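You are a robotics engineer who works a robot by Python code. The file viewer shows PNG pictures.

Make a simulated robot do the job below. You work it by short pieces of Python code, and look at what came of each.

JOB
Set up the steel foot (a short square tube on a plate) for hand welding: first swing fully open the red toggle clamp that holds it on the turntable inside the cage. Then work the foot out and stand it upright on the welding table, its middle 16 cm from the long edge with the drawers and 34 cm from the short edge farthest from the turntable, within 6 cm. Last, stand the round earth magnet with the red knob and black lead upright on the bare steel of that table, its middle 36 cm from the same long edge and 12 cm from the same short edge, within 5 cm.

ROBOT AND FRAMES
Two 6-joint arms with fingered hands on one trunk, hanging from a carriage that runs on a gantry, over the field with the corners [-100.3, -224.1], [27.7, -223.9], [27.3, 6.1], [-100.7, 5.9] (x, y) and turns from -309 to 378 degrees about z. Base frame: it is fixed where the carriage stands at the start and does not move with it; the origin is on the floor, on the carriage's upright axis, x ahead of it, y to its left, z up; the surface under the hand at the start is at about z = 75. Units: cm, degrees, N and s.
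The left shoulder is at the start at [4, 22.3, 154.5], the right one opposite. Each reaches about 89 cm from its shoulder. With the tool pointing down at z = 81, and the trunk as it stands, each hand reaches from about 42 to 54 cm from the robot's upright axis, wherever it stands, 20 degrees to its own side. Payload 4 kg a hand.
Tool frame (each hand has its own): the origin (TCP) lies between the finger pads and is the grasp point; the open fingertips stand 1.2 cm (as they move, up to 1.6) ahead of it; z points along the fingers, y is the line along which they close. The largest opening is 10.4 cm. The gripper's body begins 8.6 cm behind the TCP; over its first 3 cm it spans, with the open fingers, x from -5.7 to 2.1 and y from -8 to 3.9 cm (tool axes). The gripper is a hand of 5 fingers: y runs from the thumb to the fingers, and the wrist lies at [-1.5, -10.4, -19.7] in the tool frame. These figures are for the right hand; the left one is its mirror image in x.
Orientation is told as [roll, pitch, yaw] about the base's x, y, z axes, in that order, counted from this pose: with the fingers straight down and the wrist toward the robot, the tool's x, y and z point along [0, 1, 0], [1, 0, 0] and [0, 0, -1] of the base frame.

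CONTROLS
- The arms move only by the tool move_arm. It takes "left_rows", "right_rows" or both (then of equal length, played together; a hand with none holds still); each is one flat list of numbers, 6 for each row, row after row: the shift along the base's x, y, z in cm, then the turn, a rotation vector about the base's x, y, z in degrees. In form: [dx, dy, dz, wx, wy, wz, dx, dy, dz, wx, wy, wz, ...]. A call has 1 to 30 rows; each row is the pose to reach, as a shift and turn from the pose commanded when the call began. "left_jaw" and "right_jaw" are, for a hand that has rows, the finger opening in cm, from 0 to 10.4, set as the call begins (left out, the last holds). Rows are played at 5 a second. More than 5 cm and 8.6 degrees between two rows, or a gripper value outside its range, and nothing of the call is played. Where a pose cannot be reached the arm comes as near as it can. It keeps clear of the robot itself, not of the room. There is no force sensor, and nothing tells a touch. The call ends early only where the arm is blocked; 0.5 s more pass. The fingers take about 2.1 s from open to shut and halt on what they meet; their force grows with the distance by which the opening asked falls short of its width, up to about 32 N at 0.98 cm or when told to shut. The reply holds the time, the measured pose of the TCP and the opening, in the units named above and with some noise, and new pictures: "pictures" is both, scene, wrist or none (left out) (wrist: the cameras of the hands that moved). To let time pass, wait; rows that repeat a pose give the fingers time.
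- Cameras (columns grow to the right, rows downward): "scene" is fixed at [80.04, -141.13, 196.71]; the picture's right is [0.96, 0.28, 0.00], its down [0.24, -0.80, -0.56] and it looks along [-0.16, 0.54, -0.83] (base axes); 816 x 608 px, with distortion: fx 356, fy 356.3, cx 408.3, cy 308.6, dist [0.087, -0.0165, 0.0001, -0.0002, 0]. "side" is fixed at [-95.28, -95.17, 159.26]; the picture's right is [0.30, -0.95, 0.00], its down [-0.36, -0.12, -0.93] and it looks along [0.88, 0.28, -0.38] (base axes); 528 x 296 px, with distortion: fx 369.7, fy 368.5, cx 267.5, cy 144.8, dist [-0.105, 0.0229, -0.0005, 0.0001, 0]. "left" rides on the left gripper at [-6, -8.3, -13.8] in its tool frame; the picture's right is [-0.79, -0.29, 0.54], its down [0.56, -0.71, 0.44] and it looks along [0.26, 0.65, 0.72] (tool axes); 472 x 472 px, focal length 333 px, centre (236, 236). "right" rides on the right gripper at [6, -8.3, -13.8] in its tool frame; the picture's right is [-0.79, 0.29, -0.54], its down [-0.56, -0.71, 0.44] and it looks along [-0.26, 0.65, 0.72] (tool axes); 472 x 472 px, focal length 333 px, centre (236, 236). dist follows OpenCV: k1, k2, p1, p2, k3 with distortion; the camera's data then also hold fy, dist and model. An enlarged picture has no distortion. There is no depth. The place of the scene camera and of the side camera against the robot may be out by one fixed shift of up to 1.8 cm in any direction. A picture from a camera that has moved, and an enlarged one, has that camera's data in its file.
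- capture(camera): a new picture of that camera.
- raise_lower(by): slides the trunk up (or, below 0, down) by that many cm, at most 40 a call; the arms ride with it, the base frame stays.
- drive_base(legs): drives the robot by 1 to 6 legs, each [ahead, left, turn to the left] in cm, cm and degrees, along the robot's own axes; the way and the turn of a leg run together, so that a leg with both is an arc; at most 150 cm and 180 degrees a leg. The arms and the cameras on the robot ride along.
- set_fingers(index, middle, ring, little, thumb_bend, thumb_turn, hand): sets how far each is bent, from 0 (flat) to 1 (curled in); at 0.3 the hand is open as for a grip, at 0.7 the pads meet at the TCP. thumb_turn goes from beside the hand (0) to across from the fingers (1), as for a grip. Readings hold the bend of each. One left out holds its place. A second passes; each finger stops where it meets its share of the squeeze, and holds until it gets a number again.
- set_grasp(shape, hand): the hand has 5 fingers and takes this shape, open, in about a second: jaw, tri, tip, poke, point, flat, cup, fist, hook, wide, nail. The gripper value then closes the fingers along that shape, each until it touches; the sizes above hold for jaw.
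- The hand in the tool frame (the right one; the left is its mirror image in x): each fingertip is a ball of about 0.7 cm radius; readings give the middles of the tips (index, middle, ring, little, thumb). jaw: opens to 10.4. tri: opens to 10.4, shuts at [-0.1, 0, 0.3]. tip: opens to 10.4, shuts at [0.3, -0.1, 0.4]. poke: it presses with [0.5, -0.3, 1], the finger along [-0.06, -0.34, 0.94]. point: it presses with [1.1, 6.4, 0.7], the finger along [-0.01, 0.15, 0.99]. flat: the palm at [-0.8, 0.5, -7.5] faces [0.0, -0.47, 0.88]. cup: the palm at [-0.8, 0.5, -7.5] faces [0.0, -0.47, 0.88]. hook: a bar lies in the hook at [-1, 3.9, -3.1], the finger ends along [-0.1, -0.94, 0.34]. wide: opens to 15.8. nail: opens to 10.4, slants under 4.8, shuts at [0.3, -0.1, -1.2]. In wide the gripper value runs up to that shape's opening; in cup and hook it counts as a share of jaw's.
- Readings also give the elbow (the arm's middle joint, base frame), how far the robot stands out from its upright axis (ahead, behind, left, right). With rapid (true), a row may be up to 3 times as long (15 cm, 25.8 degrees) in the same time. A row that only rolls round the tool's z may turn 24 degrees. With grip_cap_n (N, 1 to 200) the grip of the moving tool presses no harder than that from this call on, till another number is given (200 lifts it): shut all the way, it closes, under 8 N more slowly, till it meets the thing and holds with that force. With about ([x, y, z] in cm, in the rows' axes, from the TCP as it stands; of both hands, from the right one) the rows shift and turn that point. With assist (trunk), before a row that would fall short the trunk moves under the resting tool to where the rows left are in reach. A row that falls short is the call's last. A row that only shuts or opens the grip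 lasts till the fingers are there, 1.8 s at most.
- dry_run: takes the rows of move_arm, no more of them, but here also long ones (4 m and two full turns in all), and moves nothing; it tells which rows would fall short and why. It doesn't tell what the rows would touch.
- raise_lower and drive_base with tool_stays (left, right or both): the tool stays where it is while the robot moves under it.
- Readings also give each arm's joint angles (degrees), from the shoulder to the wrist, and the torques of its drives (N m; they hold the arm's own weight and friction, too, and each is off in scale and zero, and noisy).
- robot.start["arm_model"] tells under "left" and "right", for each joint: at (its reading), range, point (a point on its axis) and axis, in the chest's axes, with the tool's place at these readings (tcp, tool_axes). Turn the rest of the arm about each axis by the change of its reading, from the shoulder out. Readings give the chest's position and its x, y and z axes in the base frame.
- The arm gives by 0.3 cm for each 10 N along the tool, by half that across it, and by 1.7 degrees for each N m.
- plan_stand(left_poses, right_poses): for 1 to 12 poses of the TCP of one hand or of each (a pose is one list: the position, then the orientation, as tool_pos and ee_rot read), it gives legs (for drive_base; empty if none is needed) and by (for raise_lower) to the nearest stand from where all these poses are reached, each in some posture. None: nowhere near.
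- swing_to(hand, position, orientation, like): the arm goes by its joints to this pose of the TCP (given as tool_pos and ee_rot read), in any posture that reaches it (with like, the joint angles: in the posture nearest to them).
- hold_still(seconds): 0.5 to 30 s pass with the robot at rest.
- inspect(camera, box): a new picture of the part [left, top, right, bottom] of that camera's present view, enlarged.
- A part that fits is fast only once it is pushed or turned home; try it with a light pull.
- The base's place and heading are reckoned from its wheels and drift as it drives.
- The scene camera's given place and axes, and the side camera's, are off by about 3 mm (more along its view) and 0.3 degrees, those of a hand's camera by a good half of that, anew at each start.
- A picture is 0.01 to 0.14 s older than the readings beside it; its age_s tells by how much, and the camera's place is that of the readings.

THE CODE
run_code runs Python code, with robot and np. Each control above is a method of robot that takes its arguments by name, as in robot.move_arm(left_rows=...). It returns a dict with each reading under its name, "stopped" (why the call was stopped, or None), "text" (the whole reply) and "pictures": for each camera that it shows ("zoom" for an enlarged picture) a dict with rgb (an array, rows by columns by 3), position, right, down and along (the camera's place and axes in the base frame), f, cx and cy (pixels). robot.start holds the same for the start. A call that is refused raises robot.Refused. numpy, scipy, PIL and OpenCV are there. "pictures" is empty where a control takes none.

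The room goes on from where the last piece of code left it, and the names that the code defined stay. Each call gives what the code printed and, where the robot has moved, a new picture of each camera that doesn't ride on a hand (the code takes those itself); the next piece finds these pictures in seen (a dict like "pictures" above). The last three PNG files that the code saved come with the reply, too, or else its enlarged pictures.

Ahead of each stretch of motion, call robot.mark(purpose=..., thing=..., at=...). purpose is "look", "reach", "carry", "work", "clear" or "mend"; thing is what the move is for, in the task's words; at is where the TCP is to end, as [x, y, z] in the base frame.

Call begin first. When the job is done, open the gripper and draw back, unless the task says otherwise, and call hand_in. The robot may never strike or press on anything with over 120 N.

Request:
begin()

```text
The code runs in /workdir/runs/start0.
time: 0.0
left_tool_pos: [26.65, 36.19, 103.58]
left_ee_rot: [-0.1, -0.1, 0.0]
left_opening: 10.33
left_shape: jaw
left_bend: [0.3, 0.3, 0.3, 0.3, 0.3, 0.98]
left_fingertips: [[-1.11, 5.81, 0.24], [0.96, 5.93, 0.37], [3.11, 5.95, -0.01], [5.48, 5.49, -1.83], [0.02, -5.92, 0.27]]
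left_joint angles: [-44.2, 30.6, 0.0, 125.0, 6.4, -42.8, 25.6]
left_joint torques: [-1.73, 6.16, 0.09, 6.6, -0.99, 0.64, 0.01]
left_elbow: [-14.75, 40.06, 131.14]
right_tool_pos: [61.97, 5.83, 98.12]
right_ee_rot: [0.0, 0.0, 0.1]
right_opening: 10.36
right_shape: jaw
right_bend: [0.3, 0.3, 0.3, 0.3, 0.3, 0.98]
right_fingertips: [[1.12, 5.91, 0.27], [-1.01, 5.98, 0.36], [-3.03, 5.92, -0.06], [-5.53, 5.43, -1.78], [-0.03, -5.89, 0.19]]
right_joint angles: [38.7, -19.8, 0.0, 32.4, 147.4, 38.9, -152.9]
right_joint torques: [24.7, -7.49, 1.06, 9.56, 0.26, -0.71, 0.0]
right_elbow: [26.56, -10.59, 131.03]
trunk travel left (down, up): [-71.8, 8.2]
robot x, y, heading: [0.03, 0.05, -0.2]
stands out: [69.6, 22.0, 47.1, 29.4]
chest position: [0.03, -0.0, 154.49]
chest axes: [[1.0, 0.0, 0.0], [0.0, 1.0, 0.0], [0.0, 0.0, 1.0]]
at 0 s; pictures: scene, side
```

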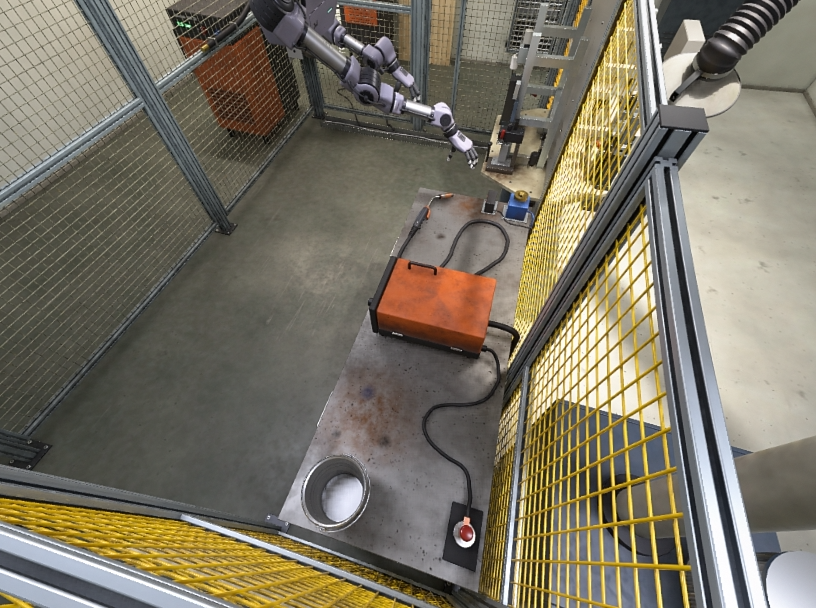

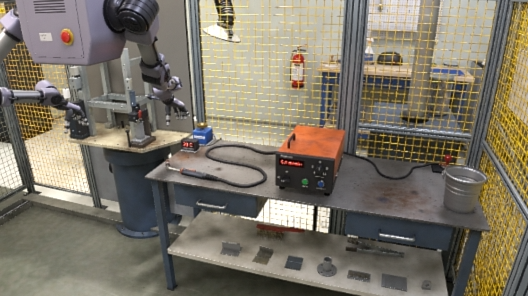

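```python
from PIL import Image
import cv2, json
print(robot.start.keys())
print(robot.start['arm_model'])
def save(p,name,scale=1):
    im=Image.fromarray(p['rgb'])
    if scale!=1: im=im.resize((int(im.width*scale),int(im.height*scale)),Image.LANCZOS)
    im.save(name)
def info(p): return {k:v for k,v in p.items() if k!='rgb'}
for c,p in robot.start['pictures'].items(): print(c,info(p),p['rgb'].shape)
z1=robot.inspect(camera='scene',box=[460,80,580,220])['pictures']['zoom']
z2=robot.inspect(camera='side',box=[80,70,200,170])['pictures']['zoom']
print(info(z1),z1['rgb'].shape)
save(z1,'z1.png');save(z2,'z2.png')
r=robot.capture(camera='right')['pictures']['right']; save(r,'r.png',2); print(info(r))
```

```text
dict_keys(['stopped', 'text', 'time', 'left_tool_pos', 'left_ee_rot', 'left_opening', 'left_shape', 'left_bend', 'left_fingertips', 'left_joint angles', 'left_joint torques', 'left_elbow', 'right_tool_pos', 'right_ee_rot', 'right_opening', 'right_shape', 'right_bend', 'right_fingertips', 'right_joint angles', 'right_joint torques', 'right_elbow', 'trunk travel left (down, up)', 'robot x, y, heading', 'stands out', 'chest position', 'chest axes', 'pictures', 'arm_model'])
{'left': {'at': [-44.18, 30.57, 0.0, 125.02, 6.45, -42.77, 25.58], 'range': [[-66.0, 170.0], [-23.0, 147.0], [0.0, 0.0], [2.0, 144.0], [-164.0, 164.0], [-115.0, 115.0], [-172.0, 172.0]], 'point': [[4.0, 15.23, 0.0], [4.0, 22.3, 0.0], [-2.19, 27.55, -6.37], [-14.48, 39.8, -23.36], [-5.51, 38.18, -28.24], [16.2, 37.69, -31.15], [19.52, 37.7, -35.54]], 'axis': [[0.0, -1.0, 0.0], [0.7172, 0.0, -0.6969], [0.0, 0.0, 0.0], [-0.3544, -0.861, -0.3647], [-0.9317, 0.2919, 0.2163], [-0.3432, -0.9023, -0.2607], [-0.603, -0.0011, 0.7977]], 'slides': [False, False, False, False, False, False, False], 'tcp': [26.68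, 36.21, -50.86], 'tool_axes': [[-0.0013, 1.0, 0.0004], [1.0, 0.0013, 0.0015], [0.0015, 0.0004, -1.0]]}, 'right': {'at': [38.73, -19.81, 0.0, 32.38, 147.36, 38.92, -152.89], 'range': [[-66.0, 170.0], [-23.0, 147.0], [0.0, 0.0], [2.0, 144.0], [-164.0, 164.0], [-115.0, 115.0], [-172.0, 172.0]], 'point': [[4.0, -15.24, 0.0], [4.0, -22.3, 0.0], [10.08, -18.8, -7.57], [26.62, -10.63, -23.36], [34.62, -7.26, -28.96], [51.56, 4.33, -36.66], [54.87, 4.33, -41.05]], 'axis': [[0.0, -1.0, 0.0], [-0.7801, 0.0, -0.6257], [0.0, 0.0, 0.0], [0.2121, -0.9408, -0.2644], [0.9149, 0.2863, -0.2848], [-0.3639, 0.8901, -0.2743], [0.6018, -0.0001, -0.7986]], 'slides': [False, False, False, False, False, False, False], 'tcp': [62.0, 5.82, -56.38], 'tool_axes': [[0.0001, 1.0, 0.0], [1.0, -0.0001, 0.0], [0.0, 0.0, -1.0]]}}
scene {'position': array([  80.04, -141.13,  196.71]), 'right': array([0.9589, 0.2836, 0.    ]), 'down': array([ 0.2352, -0.7955, -0.5585]), 'along': array([-0.1584,  0.5355, -0.8295]), 'f': 356.0, 'cx': 408.3, 'cy': 308.6, 'fy': 356.3, 'dist': array([ 0.087 , -0.0165,  0.0001, -0.0002,  0.    ]), 'model': 'radial', 'age_s': 0.111} (608, 816, 3)
right {'position': array([ 53.63,  11.71, 111.89]), 'right': array([ 0.2876, -0.7891,  0.5428]), 'down': array([-0.7069, -0.5573, -0.4356]), 'along': array([ 0.6462, -0.2584, -0.7181]), 'f': 332.6, 'cx': 236.0, 'cy': 236.0, 'age_s': 0.019} (472, 472, 3)
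left {'position': array([ 18.29,  30.33, 117.2 ]), 'right': array([-0.2874, -0.7893, -0.5425]), 'down': array([-0.7062,  0.5573, -0.4366]), 'along': array([ 0.6471,  0.2576, -0.7176]), 'f': 332.6, 'cx': 236.0, 'cy': 236.0, 'age_s': 0.04} (472, 472, 3)
side {'position': array([-95.28, -95.17, 159.26]), 'right': array([ 0.3048, -0.9524,  0.    ]), 'down': array([-0.3603, -0.1153, -0.9257]), 'along': array([ 0.8816,  0.2822, -0.3783]), 'f': 369.7, 'cx': 267.5, 'cy': 144.8, 'fy': 368.5, 'dist': array([-1.05e-01,  2.29e-02, -5.00e-04,  1.00e-04,  0.00e+00]), 'model': 'radial', 'age_s': 0.097} (296, 528, 3)
{'position': array([  80.04, -141.13,  196.71]), 'right': array([0.9589, 0.2836, 0.    ]), 'down': array([ 0.2352, -0.7955, -0.5585]), 'along': array([-0.1584,  0.5355, -0.8295]), 'f': 1600.6, 'cx': -82.1, 'cy': 994.6, 'age_s': 0.111} (606, 816, 3)
{'position': array([ 53.63,  11.71, 111.89]), 'right': array([ 0.2876, -0.7891,  0.5428]), 'down': array([-0.7069, -0.5573, -0.4356]), 'along': array([ 0.6462, -0.2584, -0.7181]), 'f': 332.6, 'cx': 236.0, 'cy': 236.0, 'age_s': 0.019}
at 0 s; pictures: z1.png, z2.png, r.png
```

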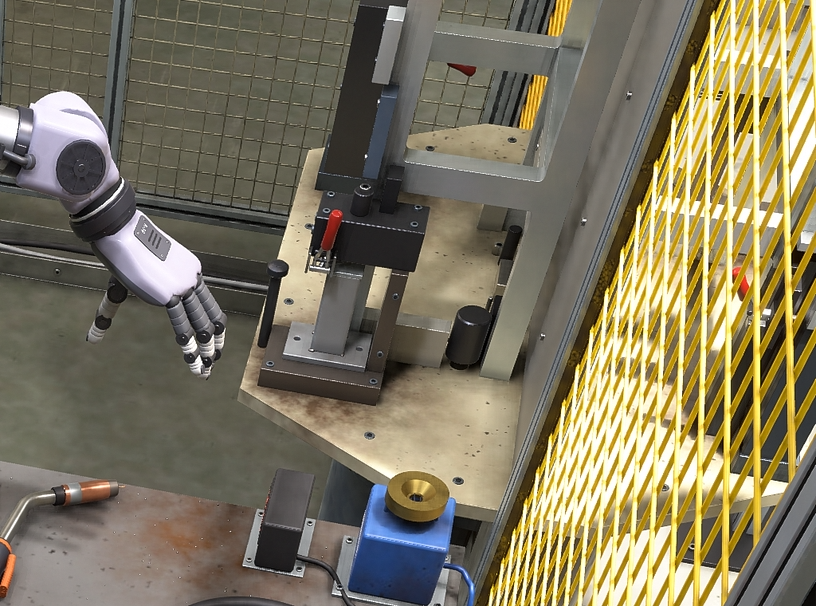

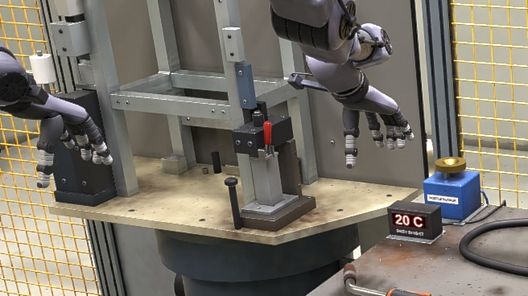

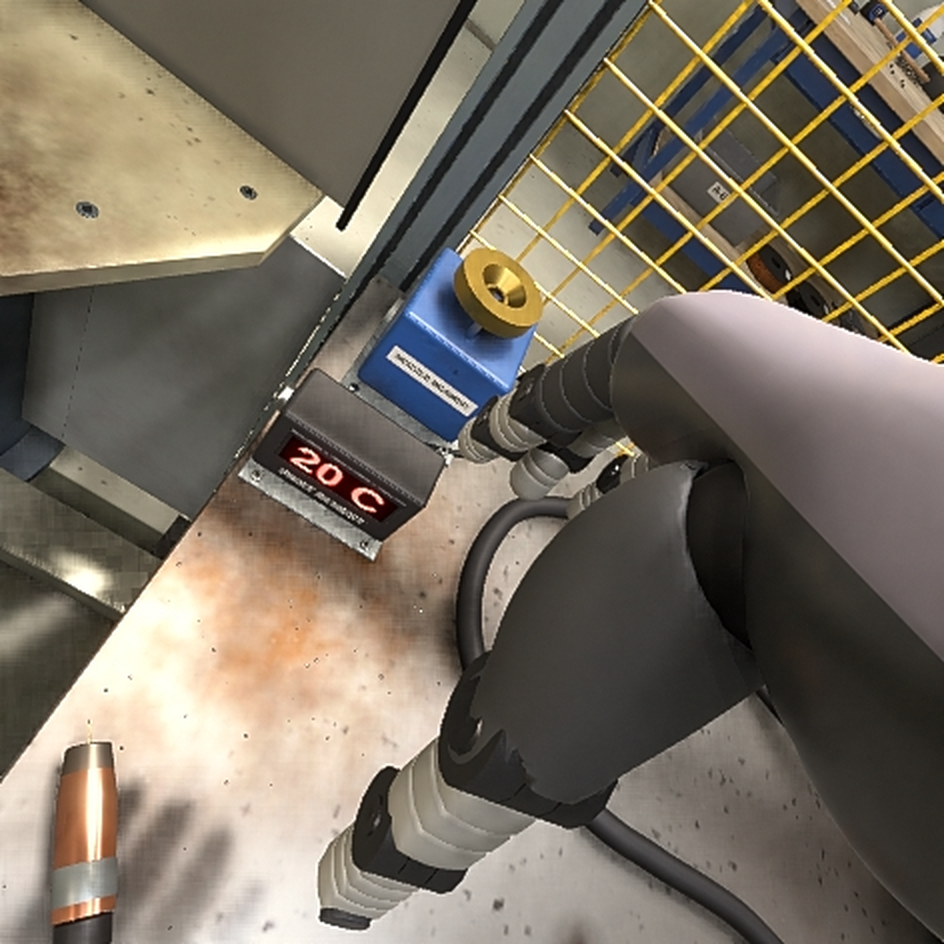

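```python
z1=robot.inspect(camera='scene',box=[480,115,540,180])['pictures']['zoom']
z2=robot.inspect(camera='side',box=[115,105,165,155])['pictures']['zoom']
print(info(z1),z1['rgb'].shape,info(z2),z2['rgb'].shape)
save(z1,'z1.png',1.5);save(z2,'z2.png',2.5)
l=robot.capture(camera='left')['pictures']['left']; save(l,'l.png',2); print(info(l))
```

```text
{'position': array([  80.04, -141.13,  196.71]), 'right': array([0.9589, 0.2836, 0.    ]), 'down': array([ 0.2352, -0.7955, -0.5585]), 'along': array([-0.1584,  0.5355, -0.8295]), 'f': 3440.7, 'cx': -553.7, 'cy': 1822.0, 'age_s': 0.111} (606, 816, 3) {'position': array([-95.28, -95.17, 159.26]), 'right': array([ 0.3048, -0.9524,  0.    ]), 'down': array([-0.3603, -0.1153, -0.9257]), 'along': array([ 0.8816,  0.2822, -0.3783]), 'f': 2143.6, 'cx': 1014.3, 'cy': 235.6, 'age_s': 0.097} (296, 528, 3)
{'position': array([ 18.29,  30.33, 117.2 ]), 'right': array([-0.2874, -0.7893, -0.5425]), 'down': array([-0.7062,  0.5573, -0.4366]), 'along': array([ 0.6471,  0.2576, -0.7176]), 'f': 332.6, 'cx': 236.0, 'cy': 236.0, 'age_s': 0.04}
at 0 s; pictures: z1.png, z2.png, l.png
```

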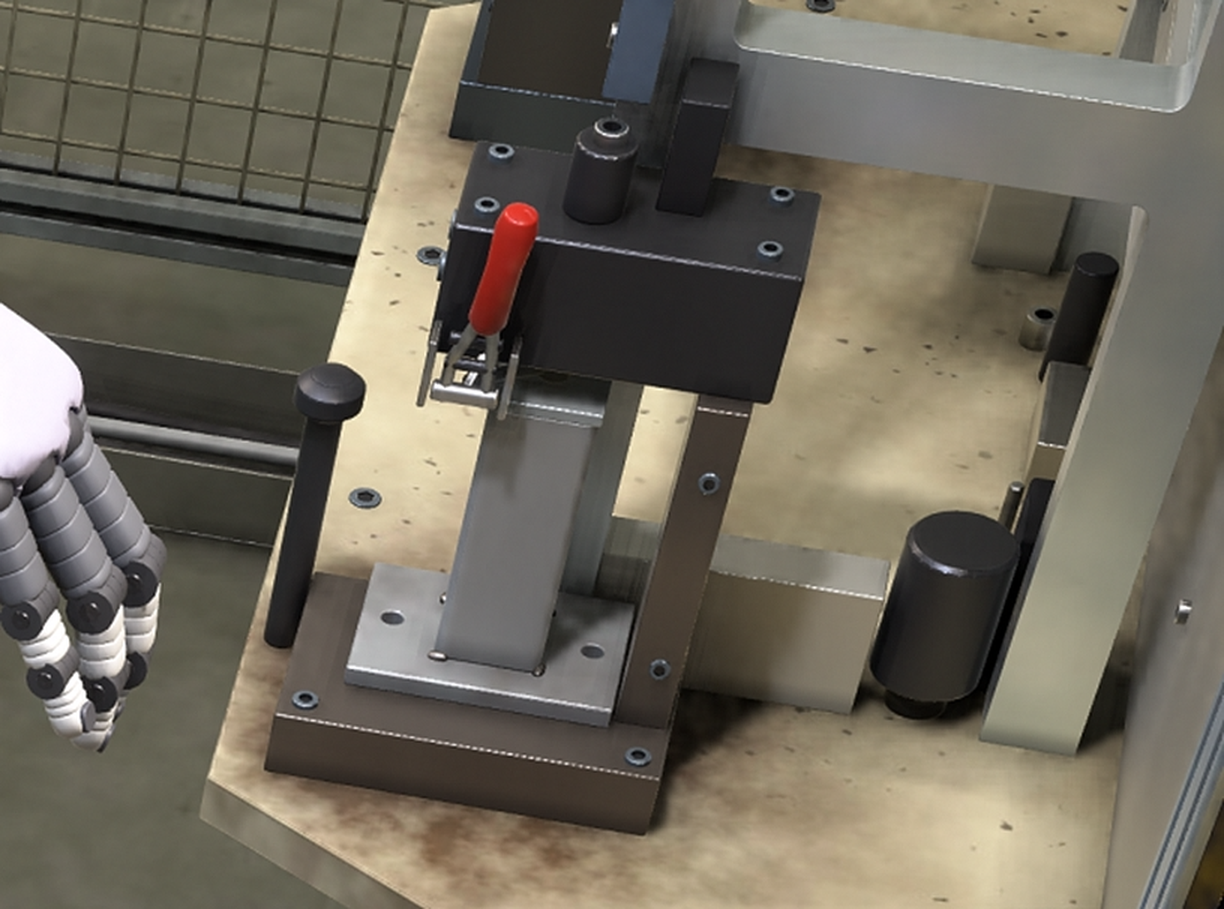

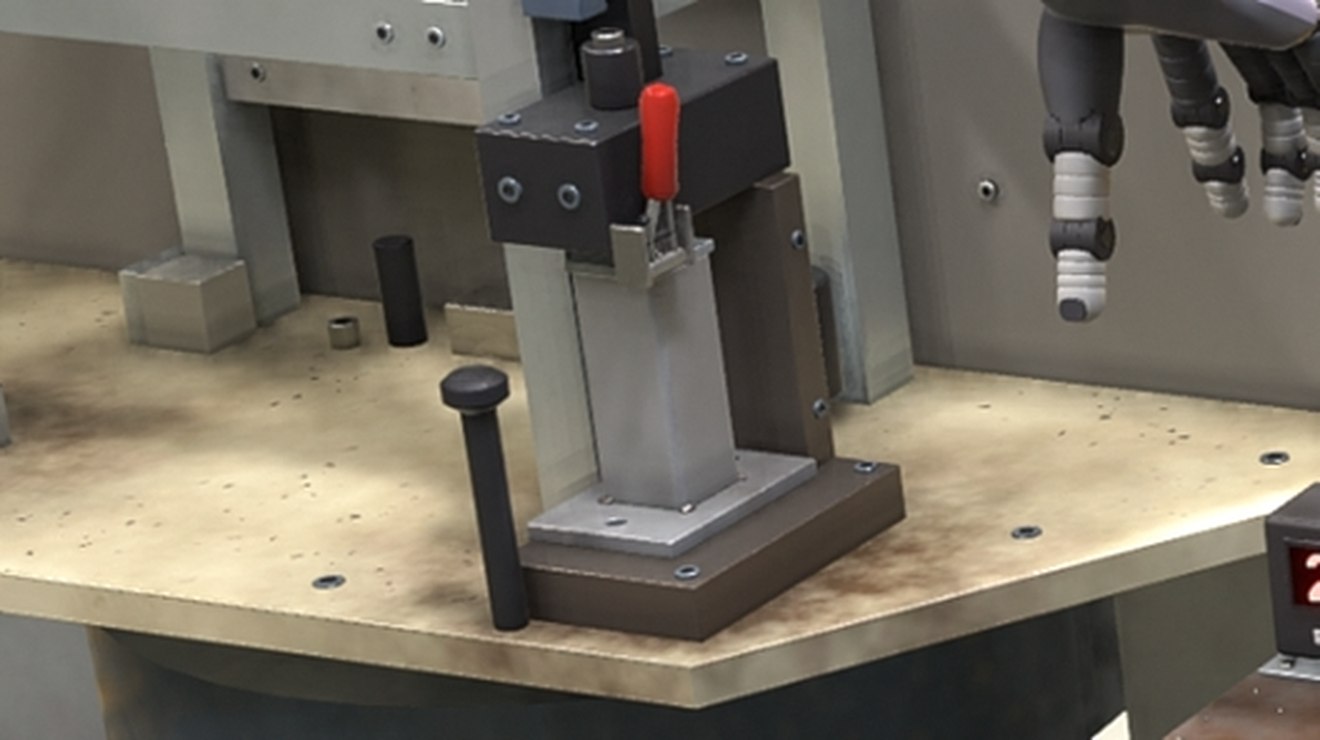

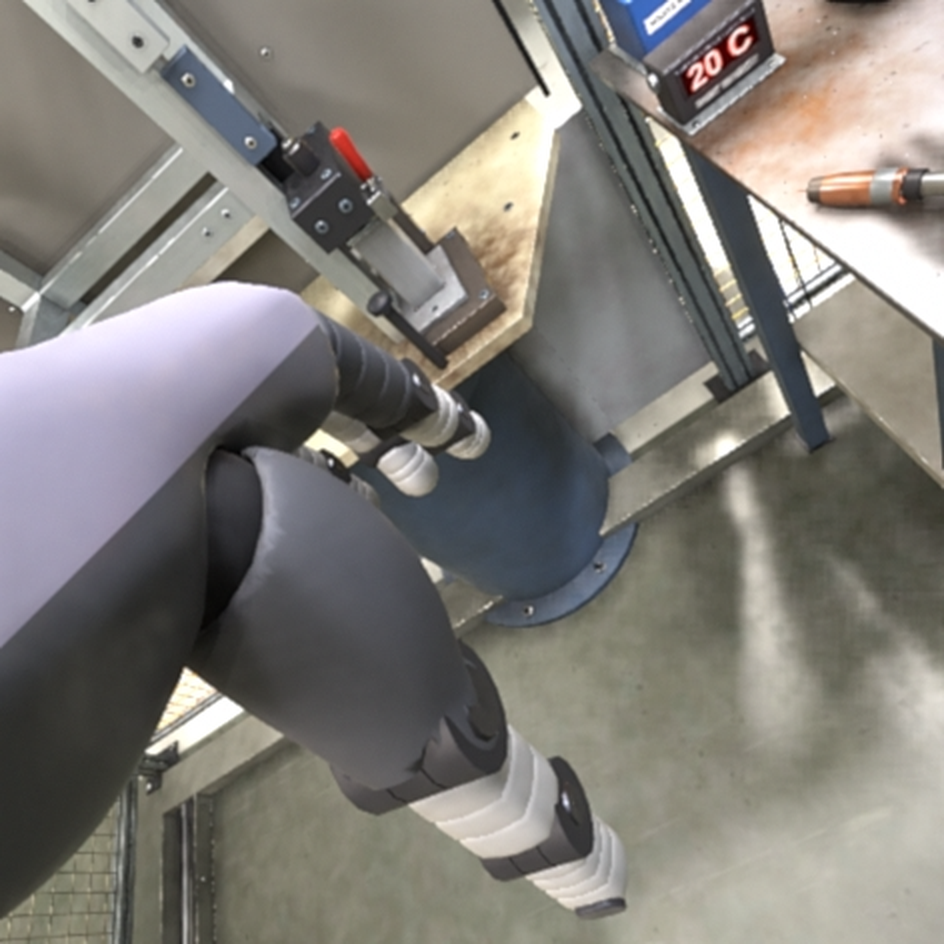

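```python
Z1,Z2=z1,z2
a=robot.inspect(camera='scene',box=[490,125,516,148])['pictures']['zoom']
b=robot.inspect(camera='side',box=[128,106,150,128])['pictures']['zoom']
c=robot.inspect(camera='left',box=[130,45,260,190])['pictures']['zoom']
for p in (a,b,c): print(info(p),p['rgb'].shape)
save(a,'z1.png',1.5);save(b,'z2.png',2.5);save(c,'z3.png',2.5)
```

```text
{'position': array([  80.04, -141.13,  196.71]), 'right': array([0.9589, 0.2836, 0.    ]), 'down': array([ 0.2352, -0.7955, -0.5585]), 'along': array([-0.1584,  0.5355, -0.8295]), 'f': 5860.0, 'cx': -1115.1, 'cy': 3066.9, 'age_s': 0.111} (606, 816, 3)
{'position': array([-95.28, -95.17, 159.26]), 'right': array([ 0.3048, -0.9524,  0.    ]), 'down': array([-0.3603, -0.1153, -0.9257]), 'along': array([ 0.8816,  0.2822, -0.3783]), 'f': 4850.8, 'cx': 1973.8, 'cy': 519.1, 'age_s': 0.097} (296, 528, 3)
{'position': array([ 18.29,  30.33, 117.2 ]), 'right': array([-0.2874, -0.7893, -0.5425]), 'down': array([-0.7062,  0.5573, -0.4366]), 'along': array([ 0.6471,  0.2576, -0.7176]), 'f': 1082.8, 'cx': 369.5, 'cy': 621.7, 'age_s': 0.04} (472, 472, 3)
at 0 s; pictures: z1.png, z2.png, z3.png
```

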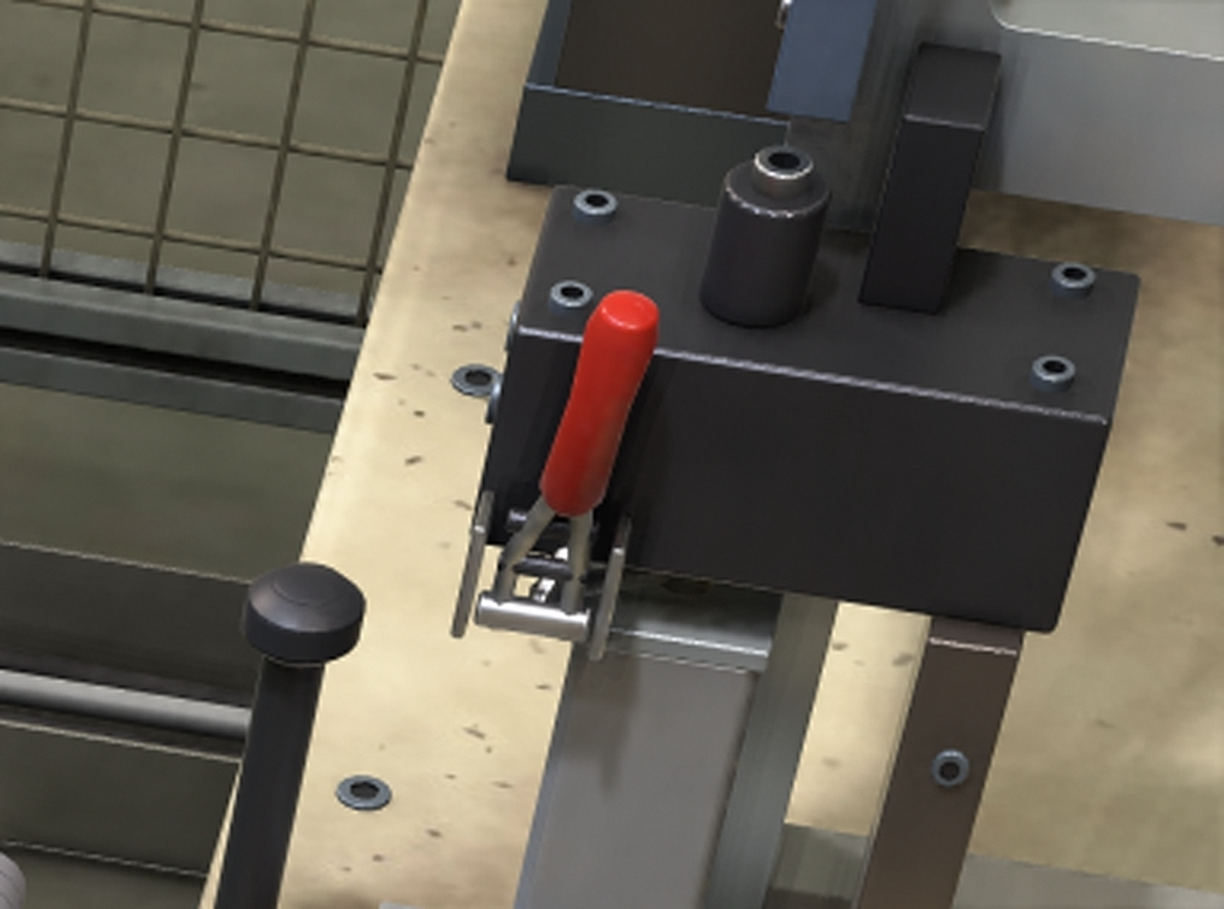

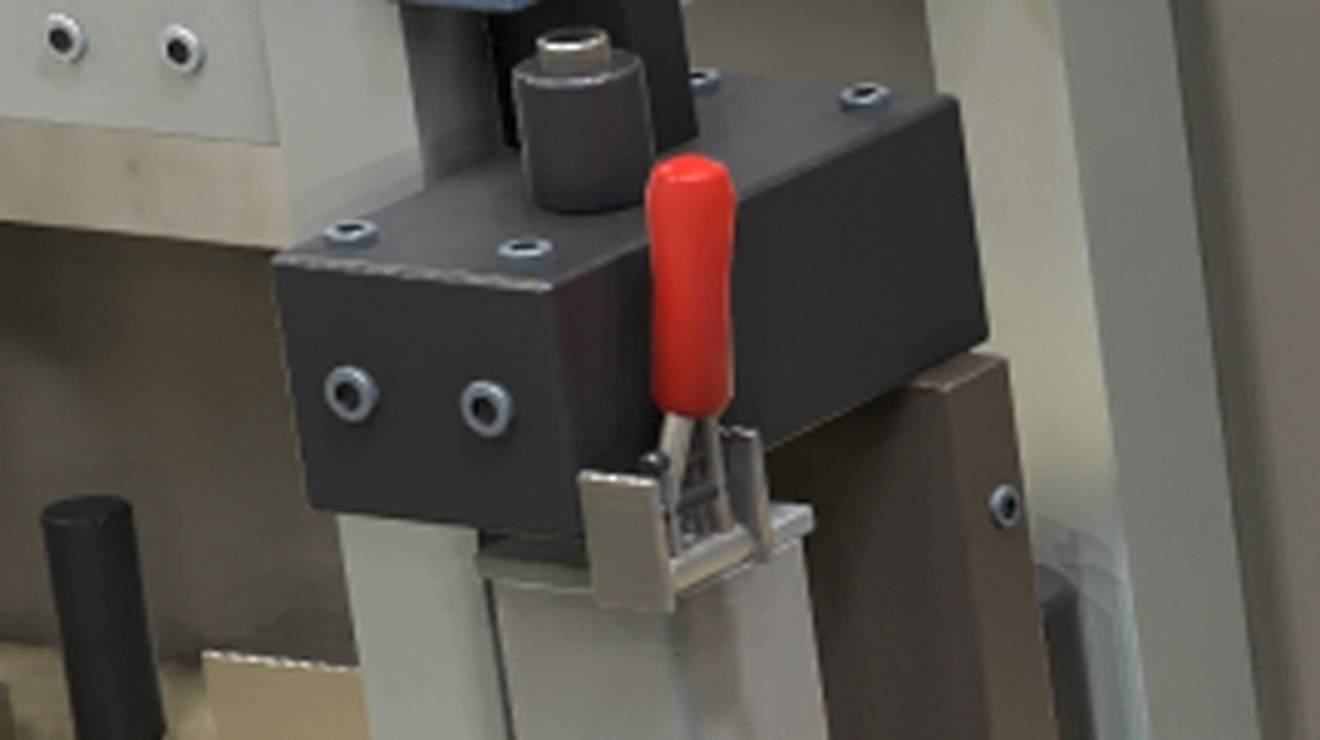

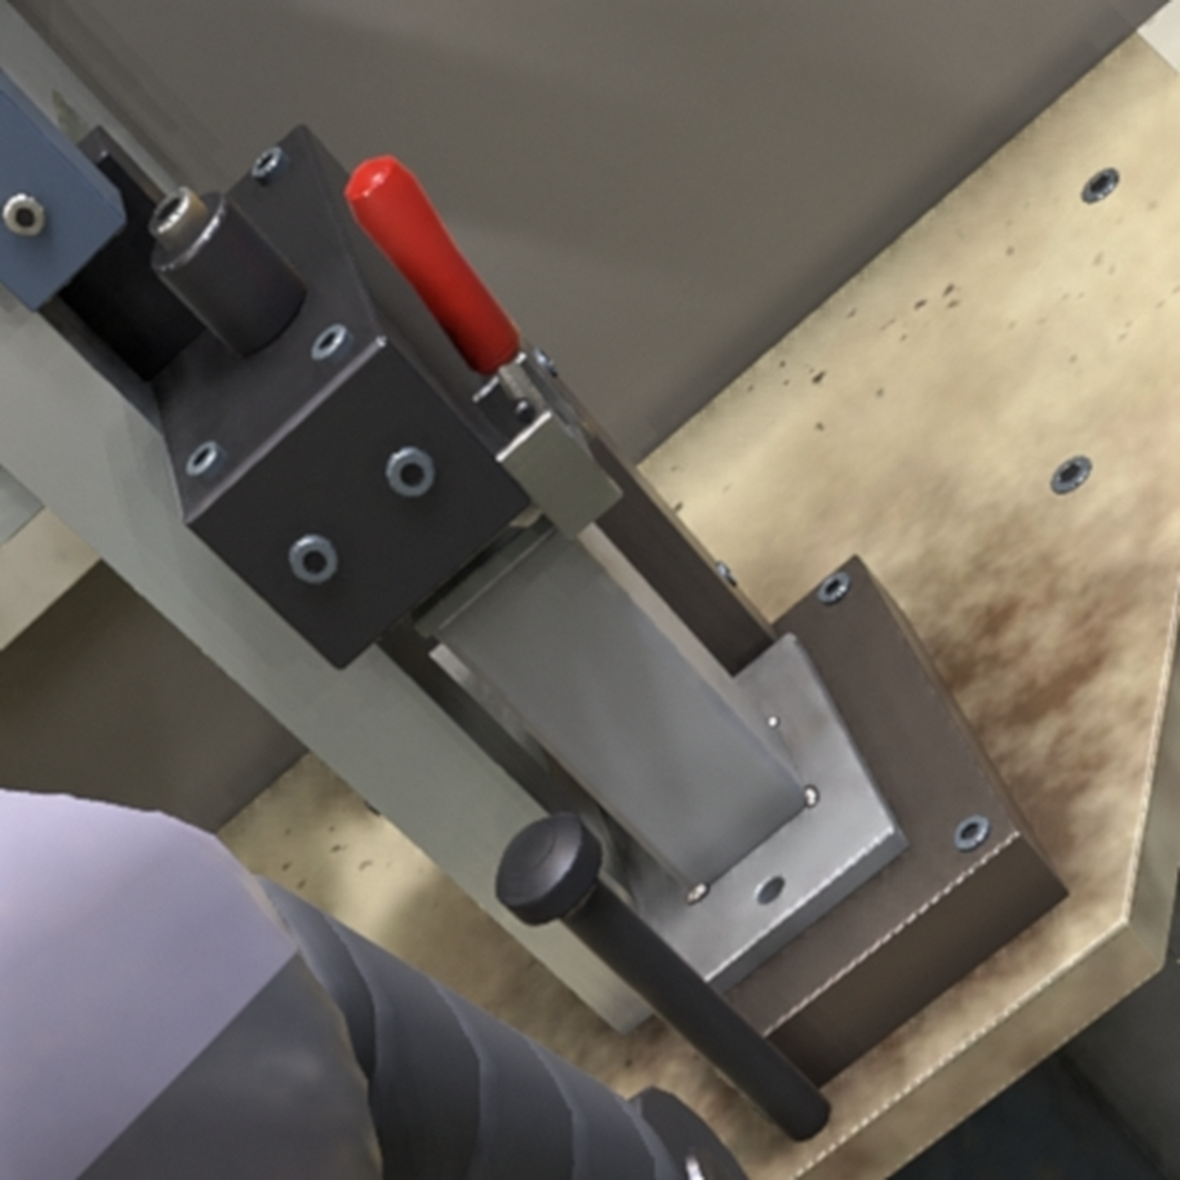

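```python
A,B,C=a,b,c
def ray(p,u,v,s=1):
    # u,v in a picture scaled by s
    u=(u+0.5)/s-0.5; v=(v+0.5)/s-0.5
    if 'dist' in p and p.get('dist') is not None:
        K=np.array([[p['f'],0,p['cx']],[0,p.get('fy',p['f']),p['cy']],[0,0,1]])
        x,y=cv2.undistortPoints(np.array([[[u,v]]],float),K,np.array(p['dist']))[0,0]
    else:
        x=(u-p['cx'])/p['f']; y=(v-p['cy'])/p['f']
    d=np.array(p['along'])+x*np.array(p['right'])+y*np.array(p['down'])
    return np.array(p['position'],float),d/np.linalg.norm(d)
def tri(rays,w=None):
    M=np.zeros((3,3));q=np.zeros(3)
    for i,(o,d) in enumerate(rays):
        P=(np.eye(3)-np.outer(d,d))*(1 if w is None else w[i]); M+=P; q+=P@o
    X=np.linalg.solve(M,q)
    return X,[ (np.eye(3)-np.outer(d,d))@(X-o) for o,d in rays]
def onz(r,z):
    o,d=r; return o+d*(z-o[2])/d[2]
def proj(p,X,s=1):
    X=np.atleast_2d(X)-p['position']
    x=X@p['right']/(X@p['along']); y=X@p['down']/(X@p['along'])
    if 'dist' in p:
        k1,k2,p1,p2,k3=p['dist']; r2=x*x+y*y; k=1+k1*r2+k2*r2*r2
        x,y=x*k+2*p1*x*y+p2*(r2+2*x*x), y*k+p1*(r2+2*y*y)+2*p2*x*y
    u=p['f']*x+p['cx']; v=p.get('fy',p['f'])*y+p['cy']
    return np.stack([(u+.5)*s-.5,(v+.5)*s-.5],1)
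V={'A':(A,1.5),'B':(B,2.5),'C':(C,2.5),'Z1':(Z1,1.5),'Z2':(Z2,2.5)}
pts={
'htop':dict(A=(628,310),B=(690,168),C=(372,178)),
'hbot':dict(A=(573,500),B=(694,410),C=(497,355)),
'blk_tfr':dict(A=(518,328),B=(550,289),C=(381,342)),
'blk_tfl':dict(A=(556,185),B=(275,262),C=(187,520)),
'blk_trr':dict(A=(1107,421),B=(955,100),C=(303,124)),
'blk_bfl':dict(B=(310,508),C=(341,668)),
'blk_brr':dict(A=(1055,632),B=(988,340)),
's_fr':dict(A=(570,293),B=(525,247),C=(329,342)),
's_fl':dict(A=(594,203),B=(351,231),C=(203,458)),
's_rr':dict(A=(1053,370),B=(864,95),C=(266,163)),
'cyl':dict(A=(783,160),B=(573,38),C=(172,212)),
'br_bo':dict(A=(458,636),B=(672,612),C=(622,492)),
'br_to':dict(A=(478,528),B=(657,480),C=(549,411)),
'br_ti':dict(A=(487,493),B=(580,476),C=(498,458)),
'br_bi':dict(B=(597,603),C=(572,538)),
'bs_fr':dict(Z1=(304,699),Z2=(686,571),C=(971,832)),
'bs_rr':dict(Z1=(637,756),Z2=(866,466),C=(834,587)),
'fp_fr':dict(Z1=(346,668),Z2=(672,544),C=(893,830)),
'fp_rr':dict(Z1=(611,711),Z2=(817,460),C=(791,633)),
'fp_fl':dict(Z1=(374,563),Z2=(529,524)),
'post_t':dict(Z1=(331,385),Z2=(475,378),C=(540,865)),
'post_b':dict(Z1=(280,640),Z2=(511,625),C=(810,1122)),
'tack_fr':dict(Z1=(437,656),Z2=(686,508),C=(810,796)),
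'tack_rr':dict(Z1=(539,671),Z2=(741,478),C=(773,721)),
'tack_fl':dict(Z1=(443,598),Z2=(605,500),C=(697,893)),
'base_tfr':dict(Z1=(275,714),Z2=(697,586),C=(1017,833)),
'base_bfr':dict(Z1=(265,770),Z2=(701,639),C=(1068,893)),
'base_trr':dict(Z1=(659,779),Z2=(899,465),C=(857,555)),
'hole_f':dict(Z1=(392,618),Z2=(616,522),C=(769,890)),
}
np.set_printoptions(precision=2,suppress=True,linewidth=150)
for k,o in pts.items():
    X,res=tri([ray(V[n][0],*uv,V[n][1]) for n,uv in o.items()])
    print(k,X,[ (n,np.round(r,2)) for n,r in zip(o,res)])
```

```text
htop [76.04 37.67 96.89] [('A', array([-0.02, -0.02, -0.04])), ('B', array([-0.16, -0.  , -0.44])), ('C', array([0.17, 0.03, 0.49]))]
hbot [75.77 38.05 92.58] [('A', array([-0.03, -0.  , -0.  ])), ('B', array([-0.13, -0.01, -0.36])), ('C', array([0.16, 0.01, 0.37]))]
blk_tfr [73.9  39.34 95.21] [('A', array([ 0.  , -0.03, -0.05])), ('B', array([-0.18,  0.05, -0.38])), ('C', array([ 0.18, -0.02,  0.43]))]
blk_tfl [73.82 44.83 95.24] [('A', array([-0.04, -0.04, -0.08])), ('B', array([-0.12, -0.02, -0.36])), ('C', array([0.16, 0.06, 0.44]))]
blk_trr [85.95 39.35 95.18] [('A', array([-0.02, -0.04, -0.07])), ('B', array([-0.13, -0.02, -0.42])), ('C', array([0.16, 0.06, 0.49]))]
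blk_bfl [73.28 44.56 90.89] [('B', array([-0.19,  0.05, -0.35])), ('C', array([ 0.19, -0.05,  0.35]))]
blk_brr [86.08 39.24 90.9 ] [('A', array([-0.01,  0.07,  0.12])), ('B', array([ 0.01, -0.07, -0.12]))]
s_fr [74.73 40.31 95.59] [('A', array([-0.02, -0.02, -0.03])), ('B', array([-0.15, -0.01, -0.43])), ('C', array([0.17, 0.03, 0.46]))]
s_fl [74.71 43.86 95.58] [('A', array([-0.03, -0.02, -0.03])), ('B', array([-0.13, -0.03, -0.41])), ('C', array([0.16, 0.04, 0.44]))]
s_rr [84.67 40.36 95.53] [('A', array([-0.01, -0.02, -0.04])), ('B', array([-0.15, -0.01, -0.43])), ('C', array([0.15, 0.03, 0.47]))]
cyl [78.34 41.53 98.26] [('A', array([-0.01, -0.04, -0.08])), ('B', array([-0.15, -0.01, -0.44])), ('C', array([0.16, 0.05, 0.52]))]
br_bo [74.02 37.73 89.41] [('A', array([-0.06, -0.01, -0.02])), ('B', array([-0.14, -0.02, -0.38])), ('C', array([0.2 , 0.03, 0.4 ]))]
br_to [74.   37.72 91.83] [('A', array([-0.02, -0.01, -0.02])), ('B', array([-0.18,  0.03, -0.4 ])), ('C', array([ 0.2 , -0.02,  0.42]))]
br_ti [73.96 39.2  91.78] [('A', array([-0.04,  0.  ,  0.01])), ('B', array([-0.14, -0.02, -0.4 ])), ('C', array([0.18, 0.02, 0.39]))]
br_bi [73.54 39.02 89.59] [('B', array([-0.2 ,  0.06, -0.38])), ('C', array([ 0.2 , -0.06,  0.38]))]
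bs_fr [72.1  36.48 78.09] [('Z1', array([-0.08,  0.06,  0.1 ])), ('Z2', array([-0.13, -0.07, -0.37])), ('C', array([0.2 , 0.01, 0.28]))]
bs_rr [84.62 36.52 78.03] [('Z1', array([-0.07,  0.03,  0.04])), ('Z2', array([-0.13, -0.06, -0.39])), ('C', array([0.2 , 0.03, 0.35]))]
fp_fr [73.36 38.   78.63] [('Z1', array([-0.06,  0.05,  0.08])), ('Z2', array([-0.14, -0.04, -0.35])), ('C', array([ 0.19, -0.01,  0.27]))]
fp_rr [83.3  38.01 78.62] [('Z1', array([-0.07,  0.  , -0.  ])), ('Z2', array([-0.16, -0.01, -0.37])), ('C', array([0.22, 0.01, 0.37]))]
fp_fl [73.38 44.66 78.92] [('Z1', array([-0.01,  0.1 ,  0.16])), ('Z2', array([ 0.01, -0.1 , -0.16]))]
post_t [70.41 43.94 85.99] [('Z1', array([-0.07,  0.02,  0.05])), ('Z2', array([-0.18, -0.03, -0.47])), ('C', array([0.25, 0.01, 0.42]))]
post_b [70.39 43.91 75.48] [('Z1', array([-0.09,  0.07,  0.11])), ('Z2', array([-0.11, -0.09, -0.38])), ('C', array([0.21, 0.02, 0.26]))]
tack_fr [76.51 39.49 78.79] [('Z1', array([-0.09,  0.05,  0.08])), ('Z2', array([-0.12, -0.09, -0.4 ])), ('C', array([0.21, 0.04, 0.32]))]
tack_rr [80.33 39.54 78.75] [('Z1', array([-0.11,  0.  ,  0.01])), ('Z2', array([-0.1 , -0.08, -0.36])), ('C', array([0.21, 0.08, 0.35]))]
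tack_fl [76.2  43.18 78.83] [('Z1', array([-0.07,  0.06,  0.1 ])), ('Z2', array([-0.12, -0.07, -0.39])), ('C', array([0.19, 0.01, 0.29]))]
base_tfr [71.24 35.5  77.9 ] [('Z1', array([-0.03,  0.05,  0.08])), ('Z2', array([-0.18,  0.01, -0.36])), ('C', array([ 0.22, -0.06,  0.28]))]
base_bfr [71.24 35.53 75.55] [('Z1', array([-0.08,  0.09,  0.14])), ('Z2', array([-0.14, -0.09, -0.41])), ('C', array([ 0.22, -0.  ,  0.27]))]
base_trr [85.58 35.6  77.82] [('Z1', array([-0.08,  0.01,  0.01])), ('Z2', array([-0.15, -0.05, -0.4 ])), ('C', array([0.23, 0.04, 0.39]))]
hole_f [74.52 41.46 78.72] [('Z1', array([-0.08,  0.04,  0.07])), ('Z2', array([-0.12, -0.06, -0.36])), ('C', array([0.2 , 0.02, 0.29]))]
at 0 s; pictures: none, as the robot has not moved
```

```python
S1=robot.inspect(camera='scene',box=[415,165,545,240])['pictures']['zoom']
S2=robot.inspect(camera='side',box=[140,115,230,190])['pictures']['zoom']
L1=robot.inspect(camera='left',box=[240,0,472,232])['pictures']['zoom']
save(S1,'z1.png',1.5);save(S2,'z2.png',2.5);save(L1,'z3.png',2.5)
```

```text
at 0 s; pictures: z1.png, z2.png, z3.png
```

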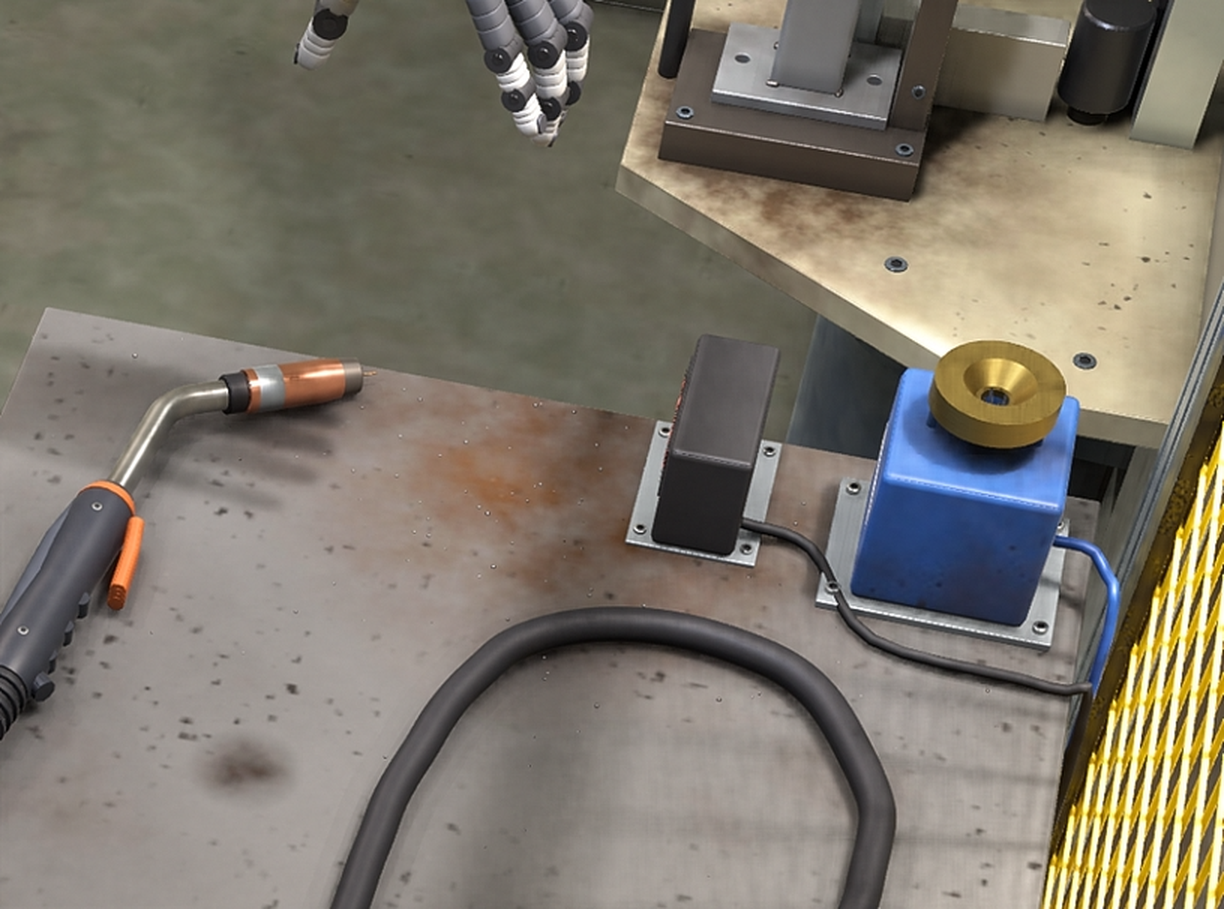

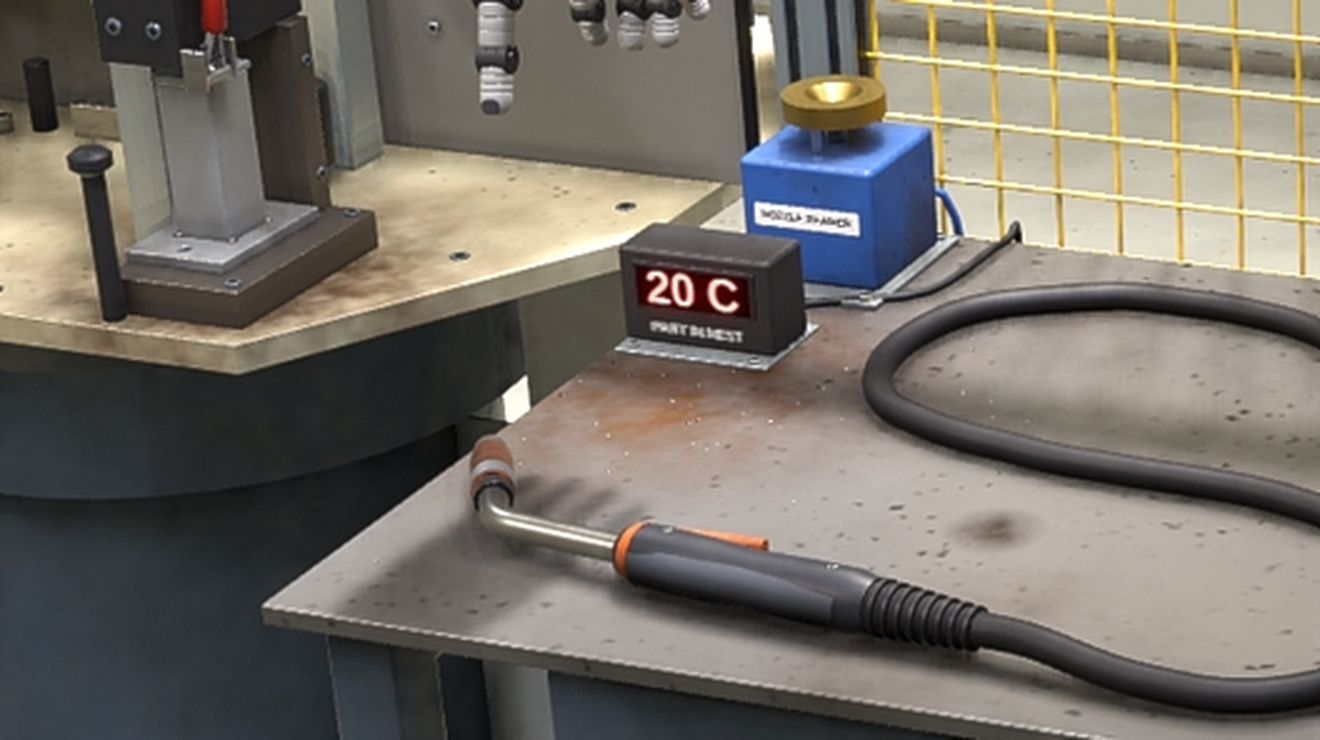

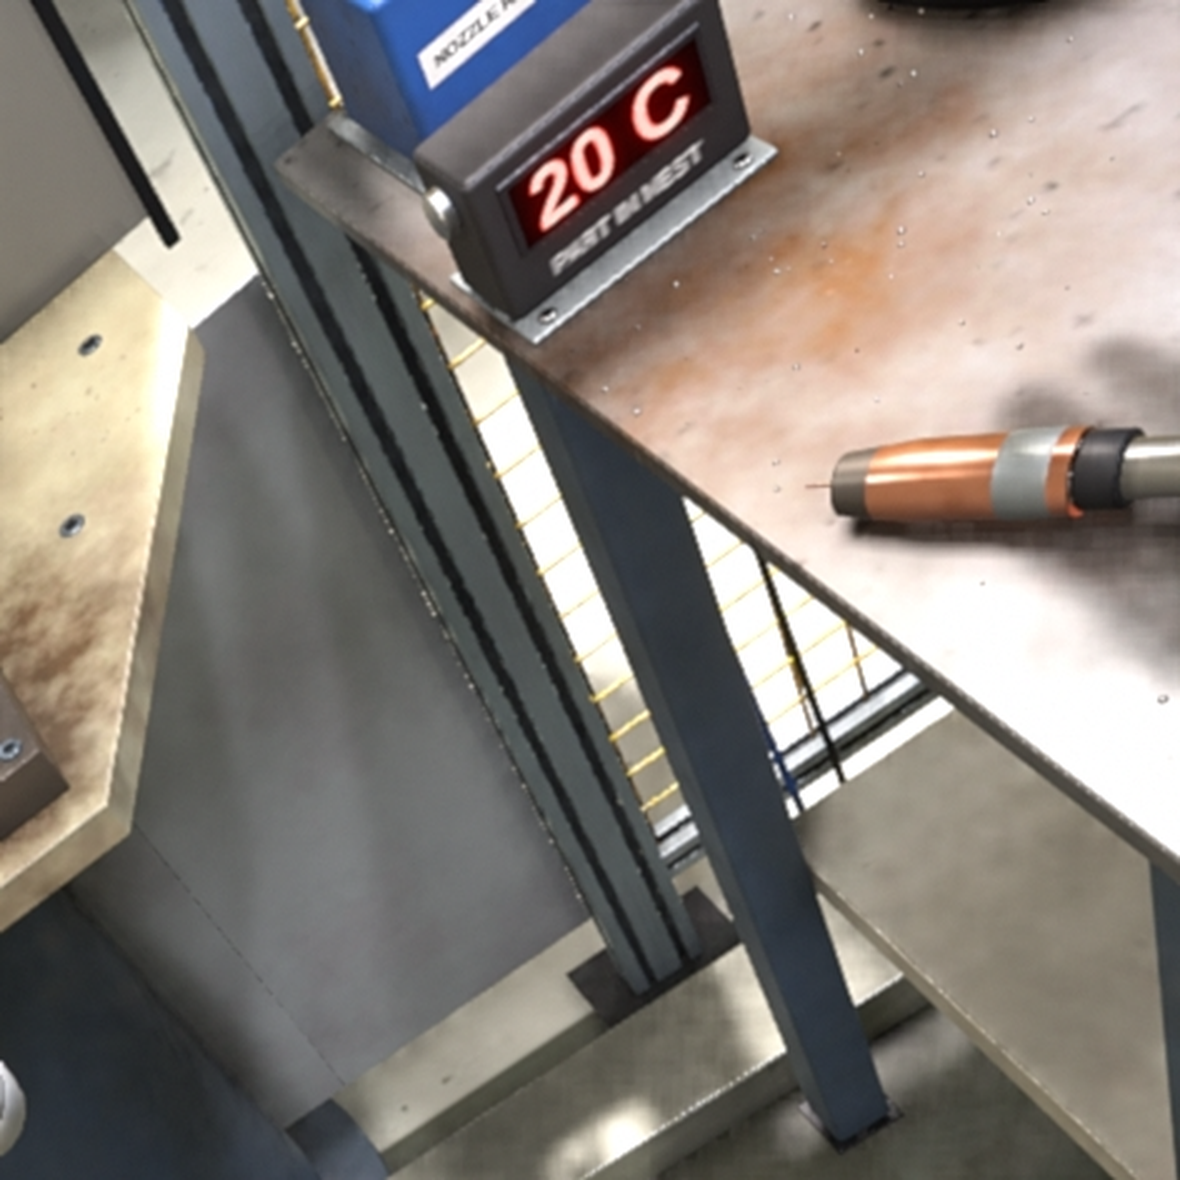

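```python
R1=robot.inspect(camera='right',box=[0,60,290,350])['pictures']['zoom']
S3=robot.inspect(camera='scene',box=[270,380,530,600])['pictures']['zoom']
S4=robot.inspect(camera='side',box=[340,130,500,240])['pictures']['zoom']
save(R1,'z1.png',2.5);save(S3,'z2.png',1.5);save(S4,'z3.png',2.5)
```

```text
at 0 s; pictures: z1.png, z2.png, z3.png
```

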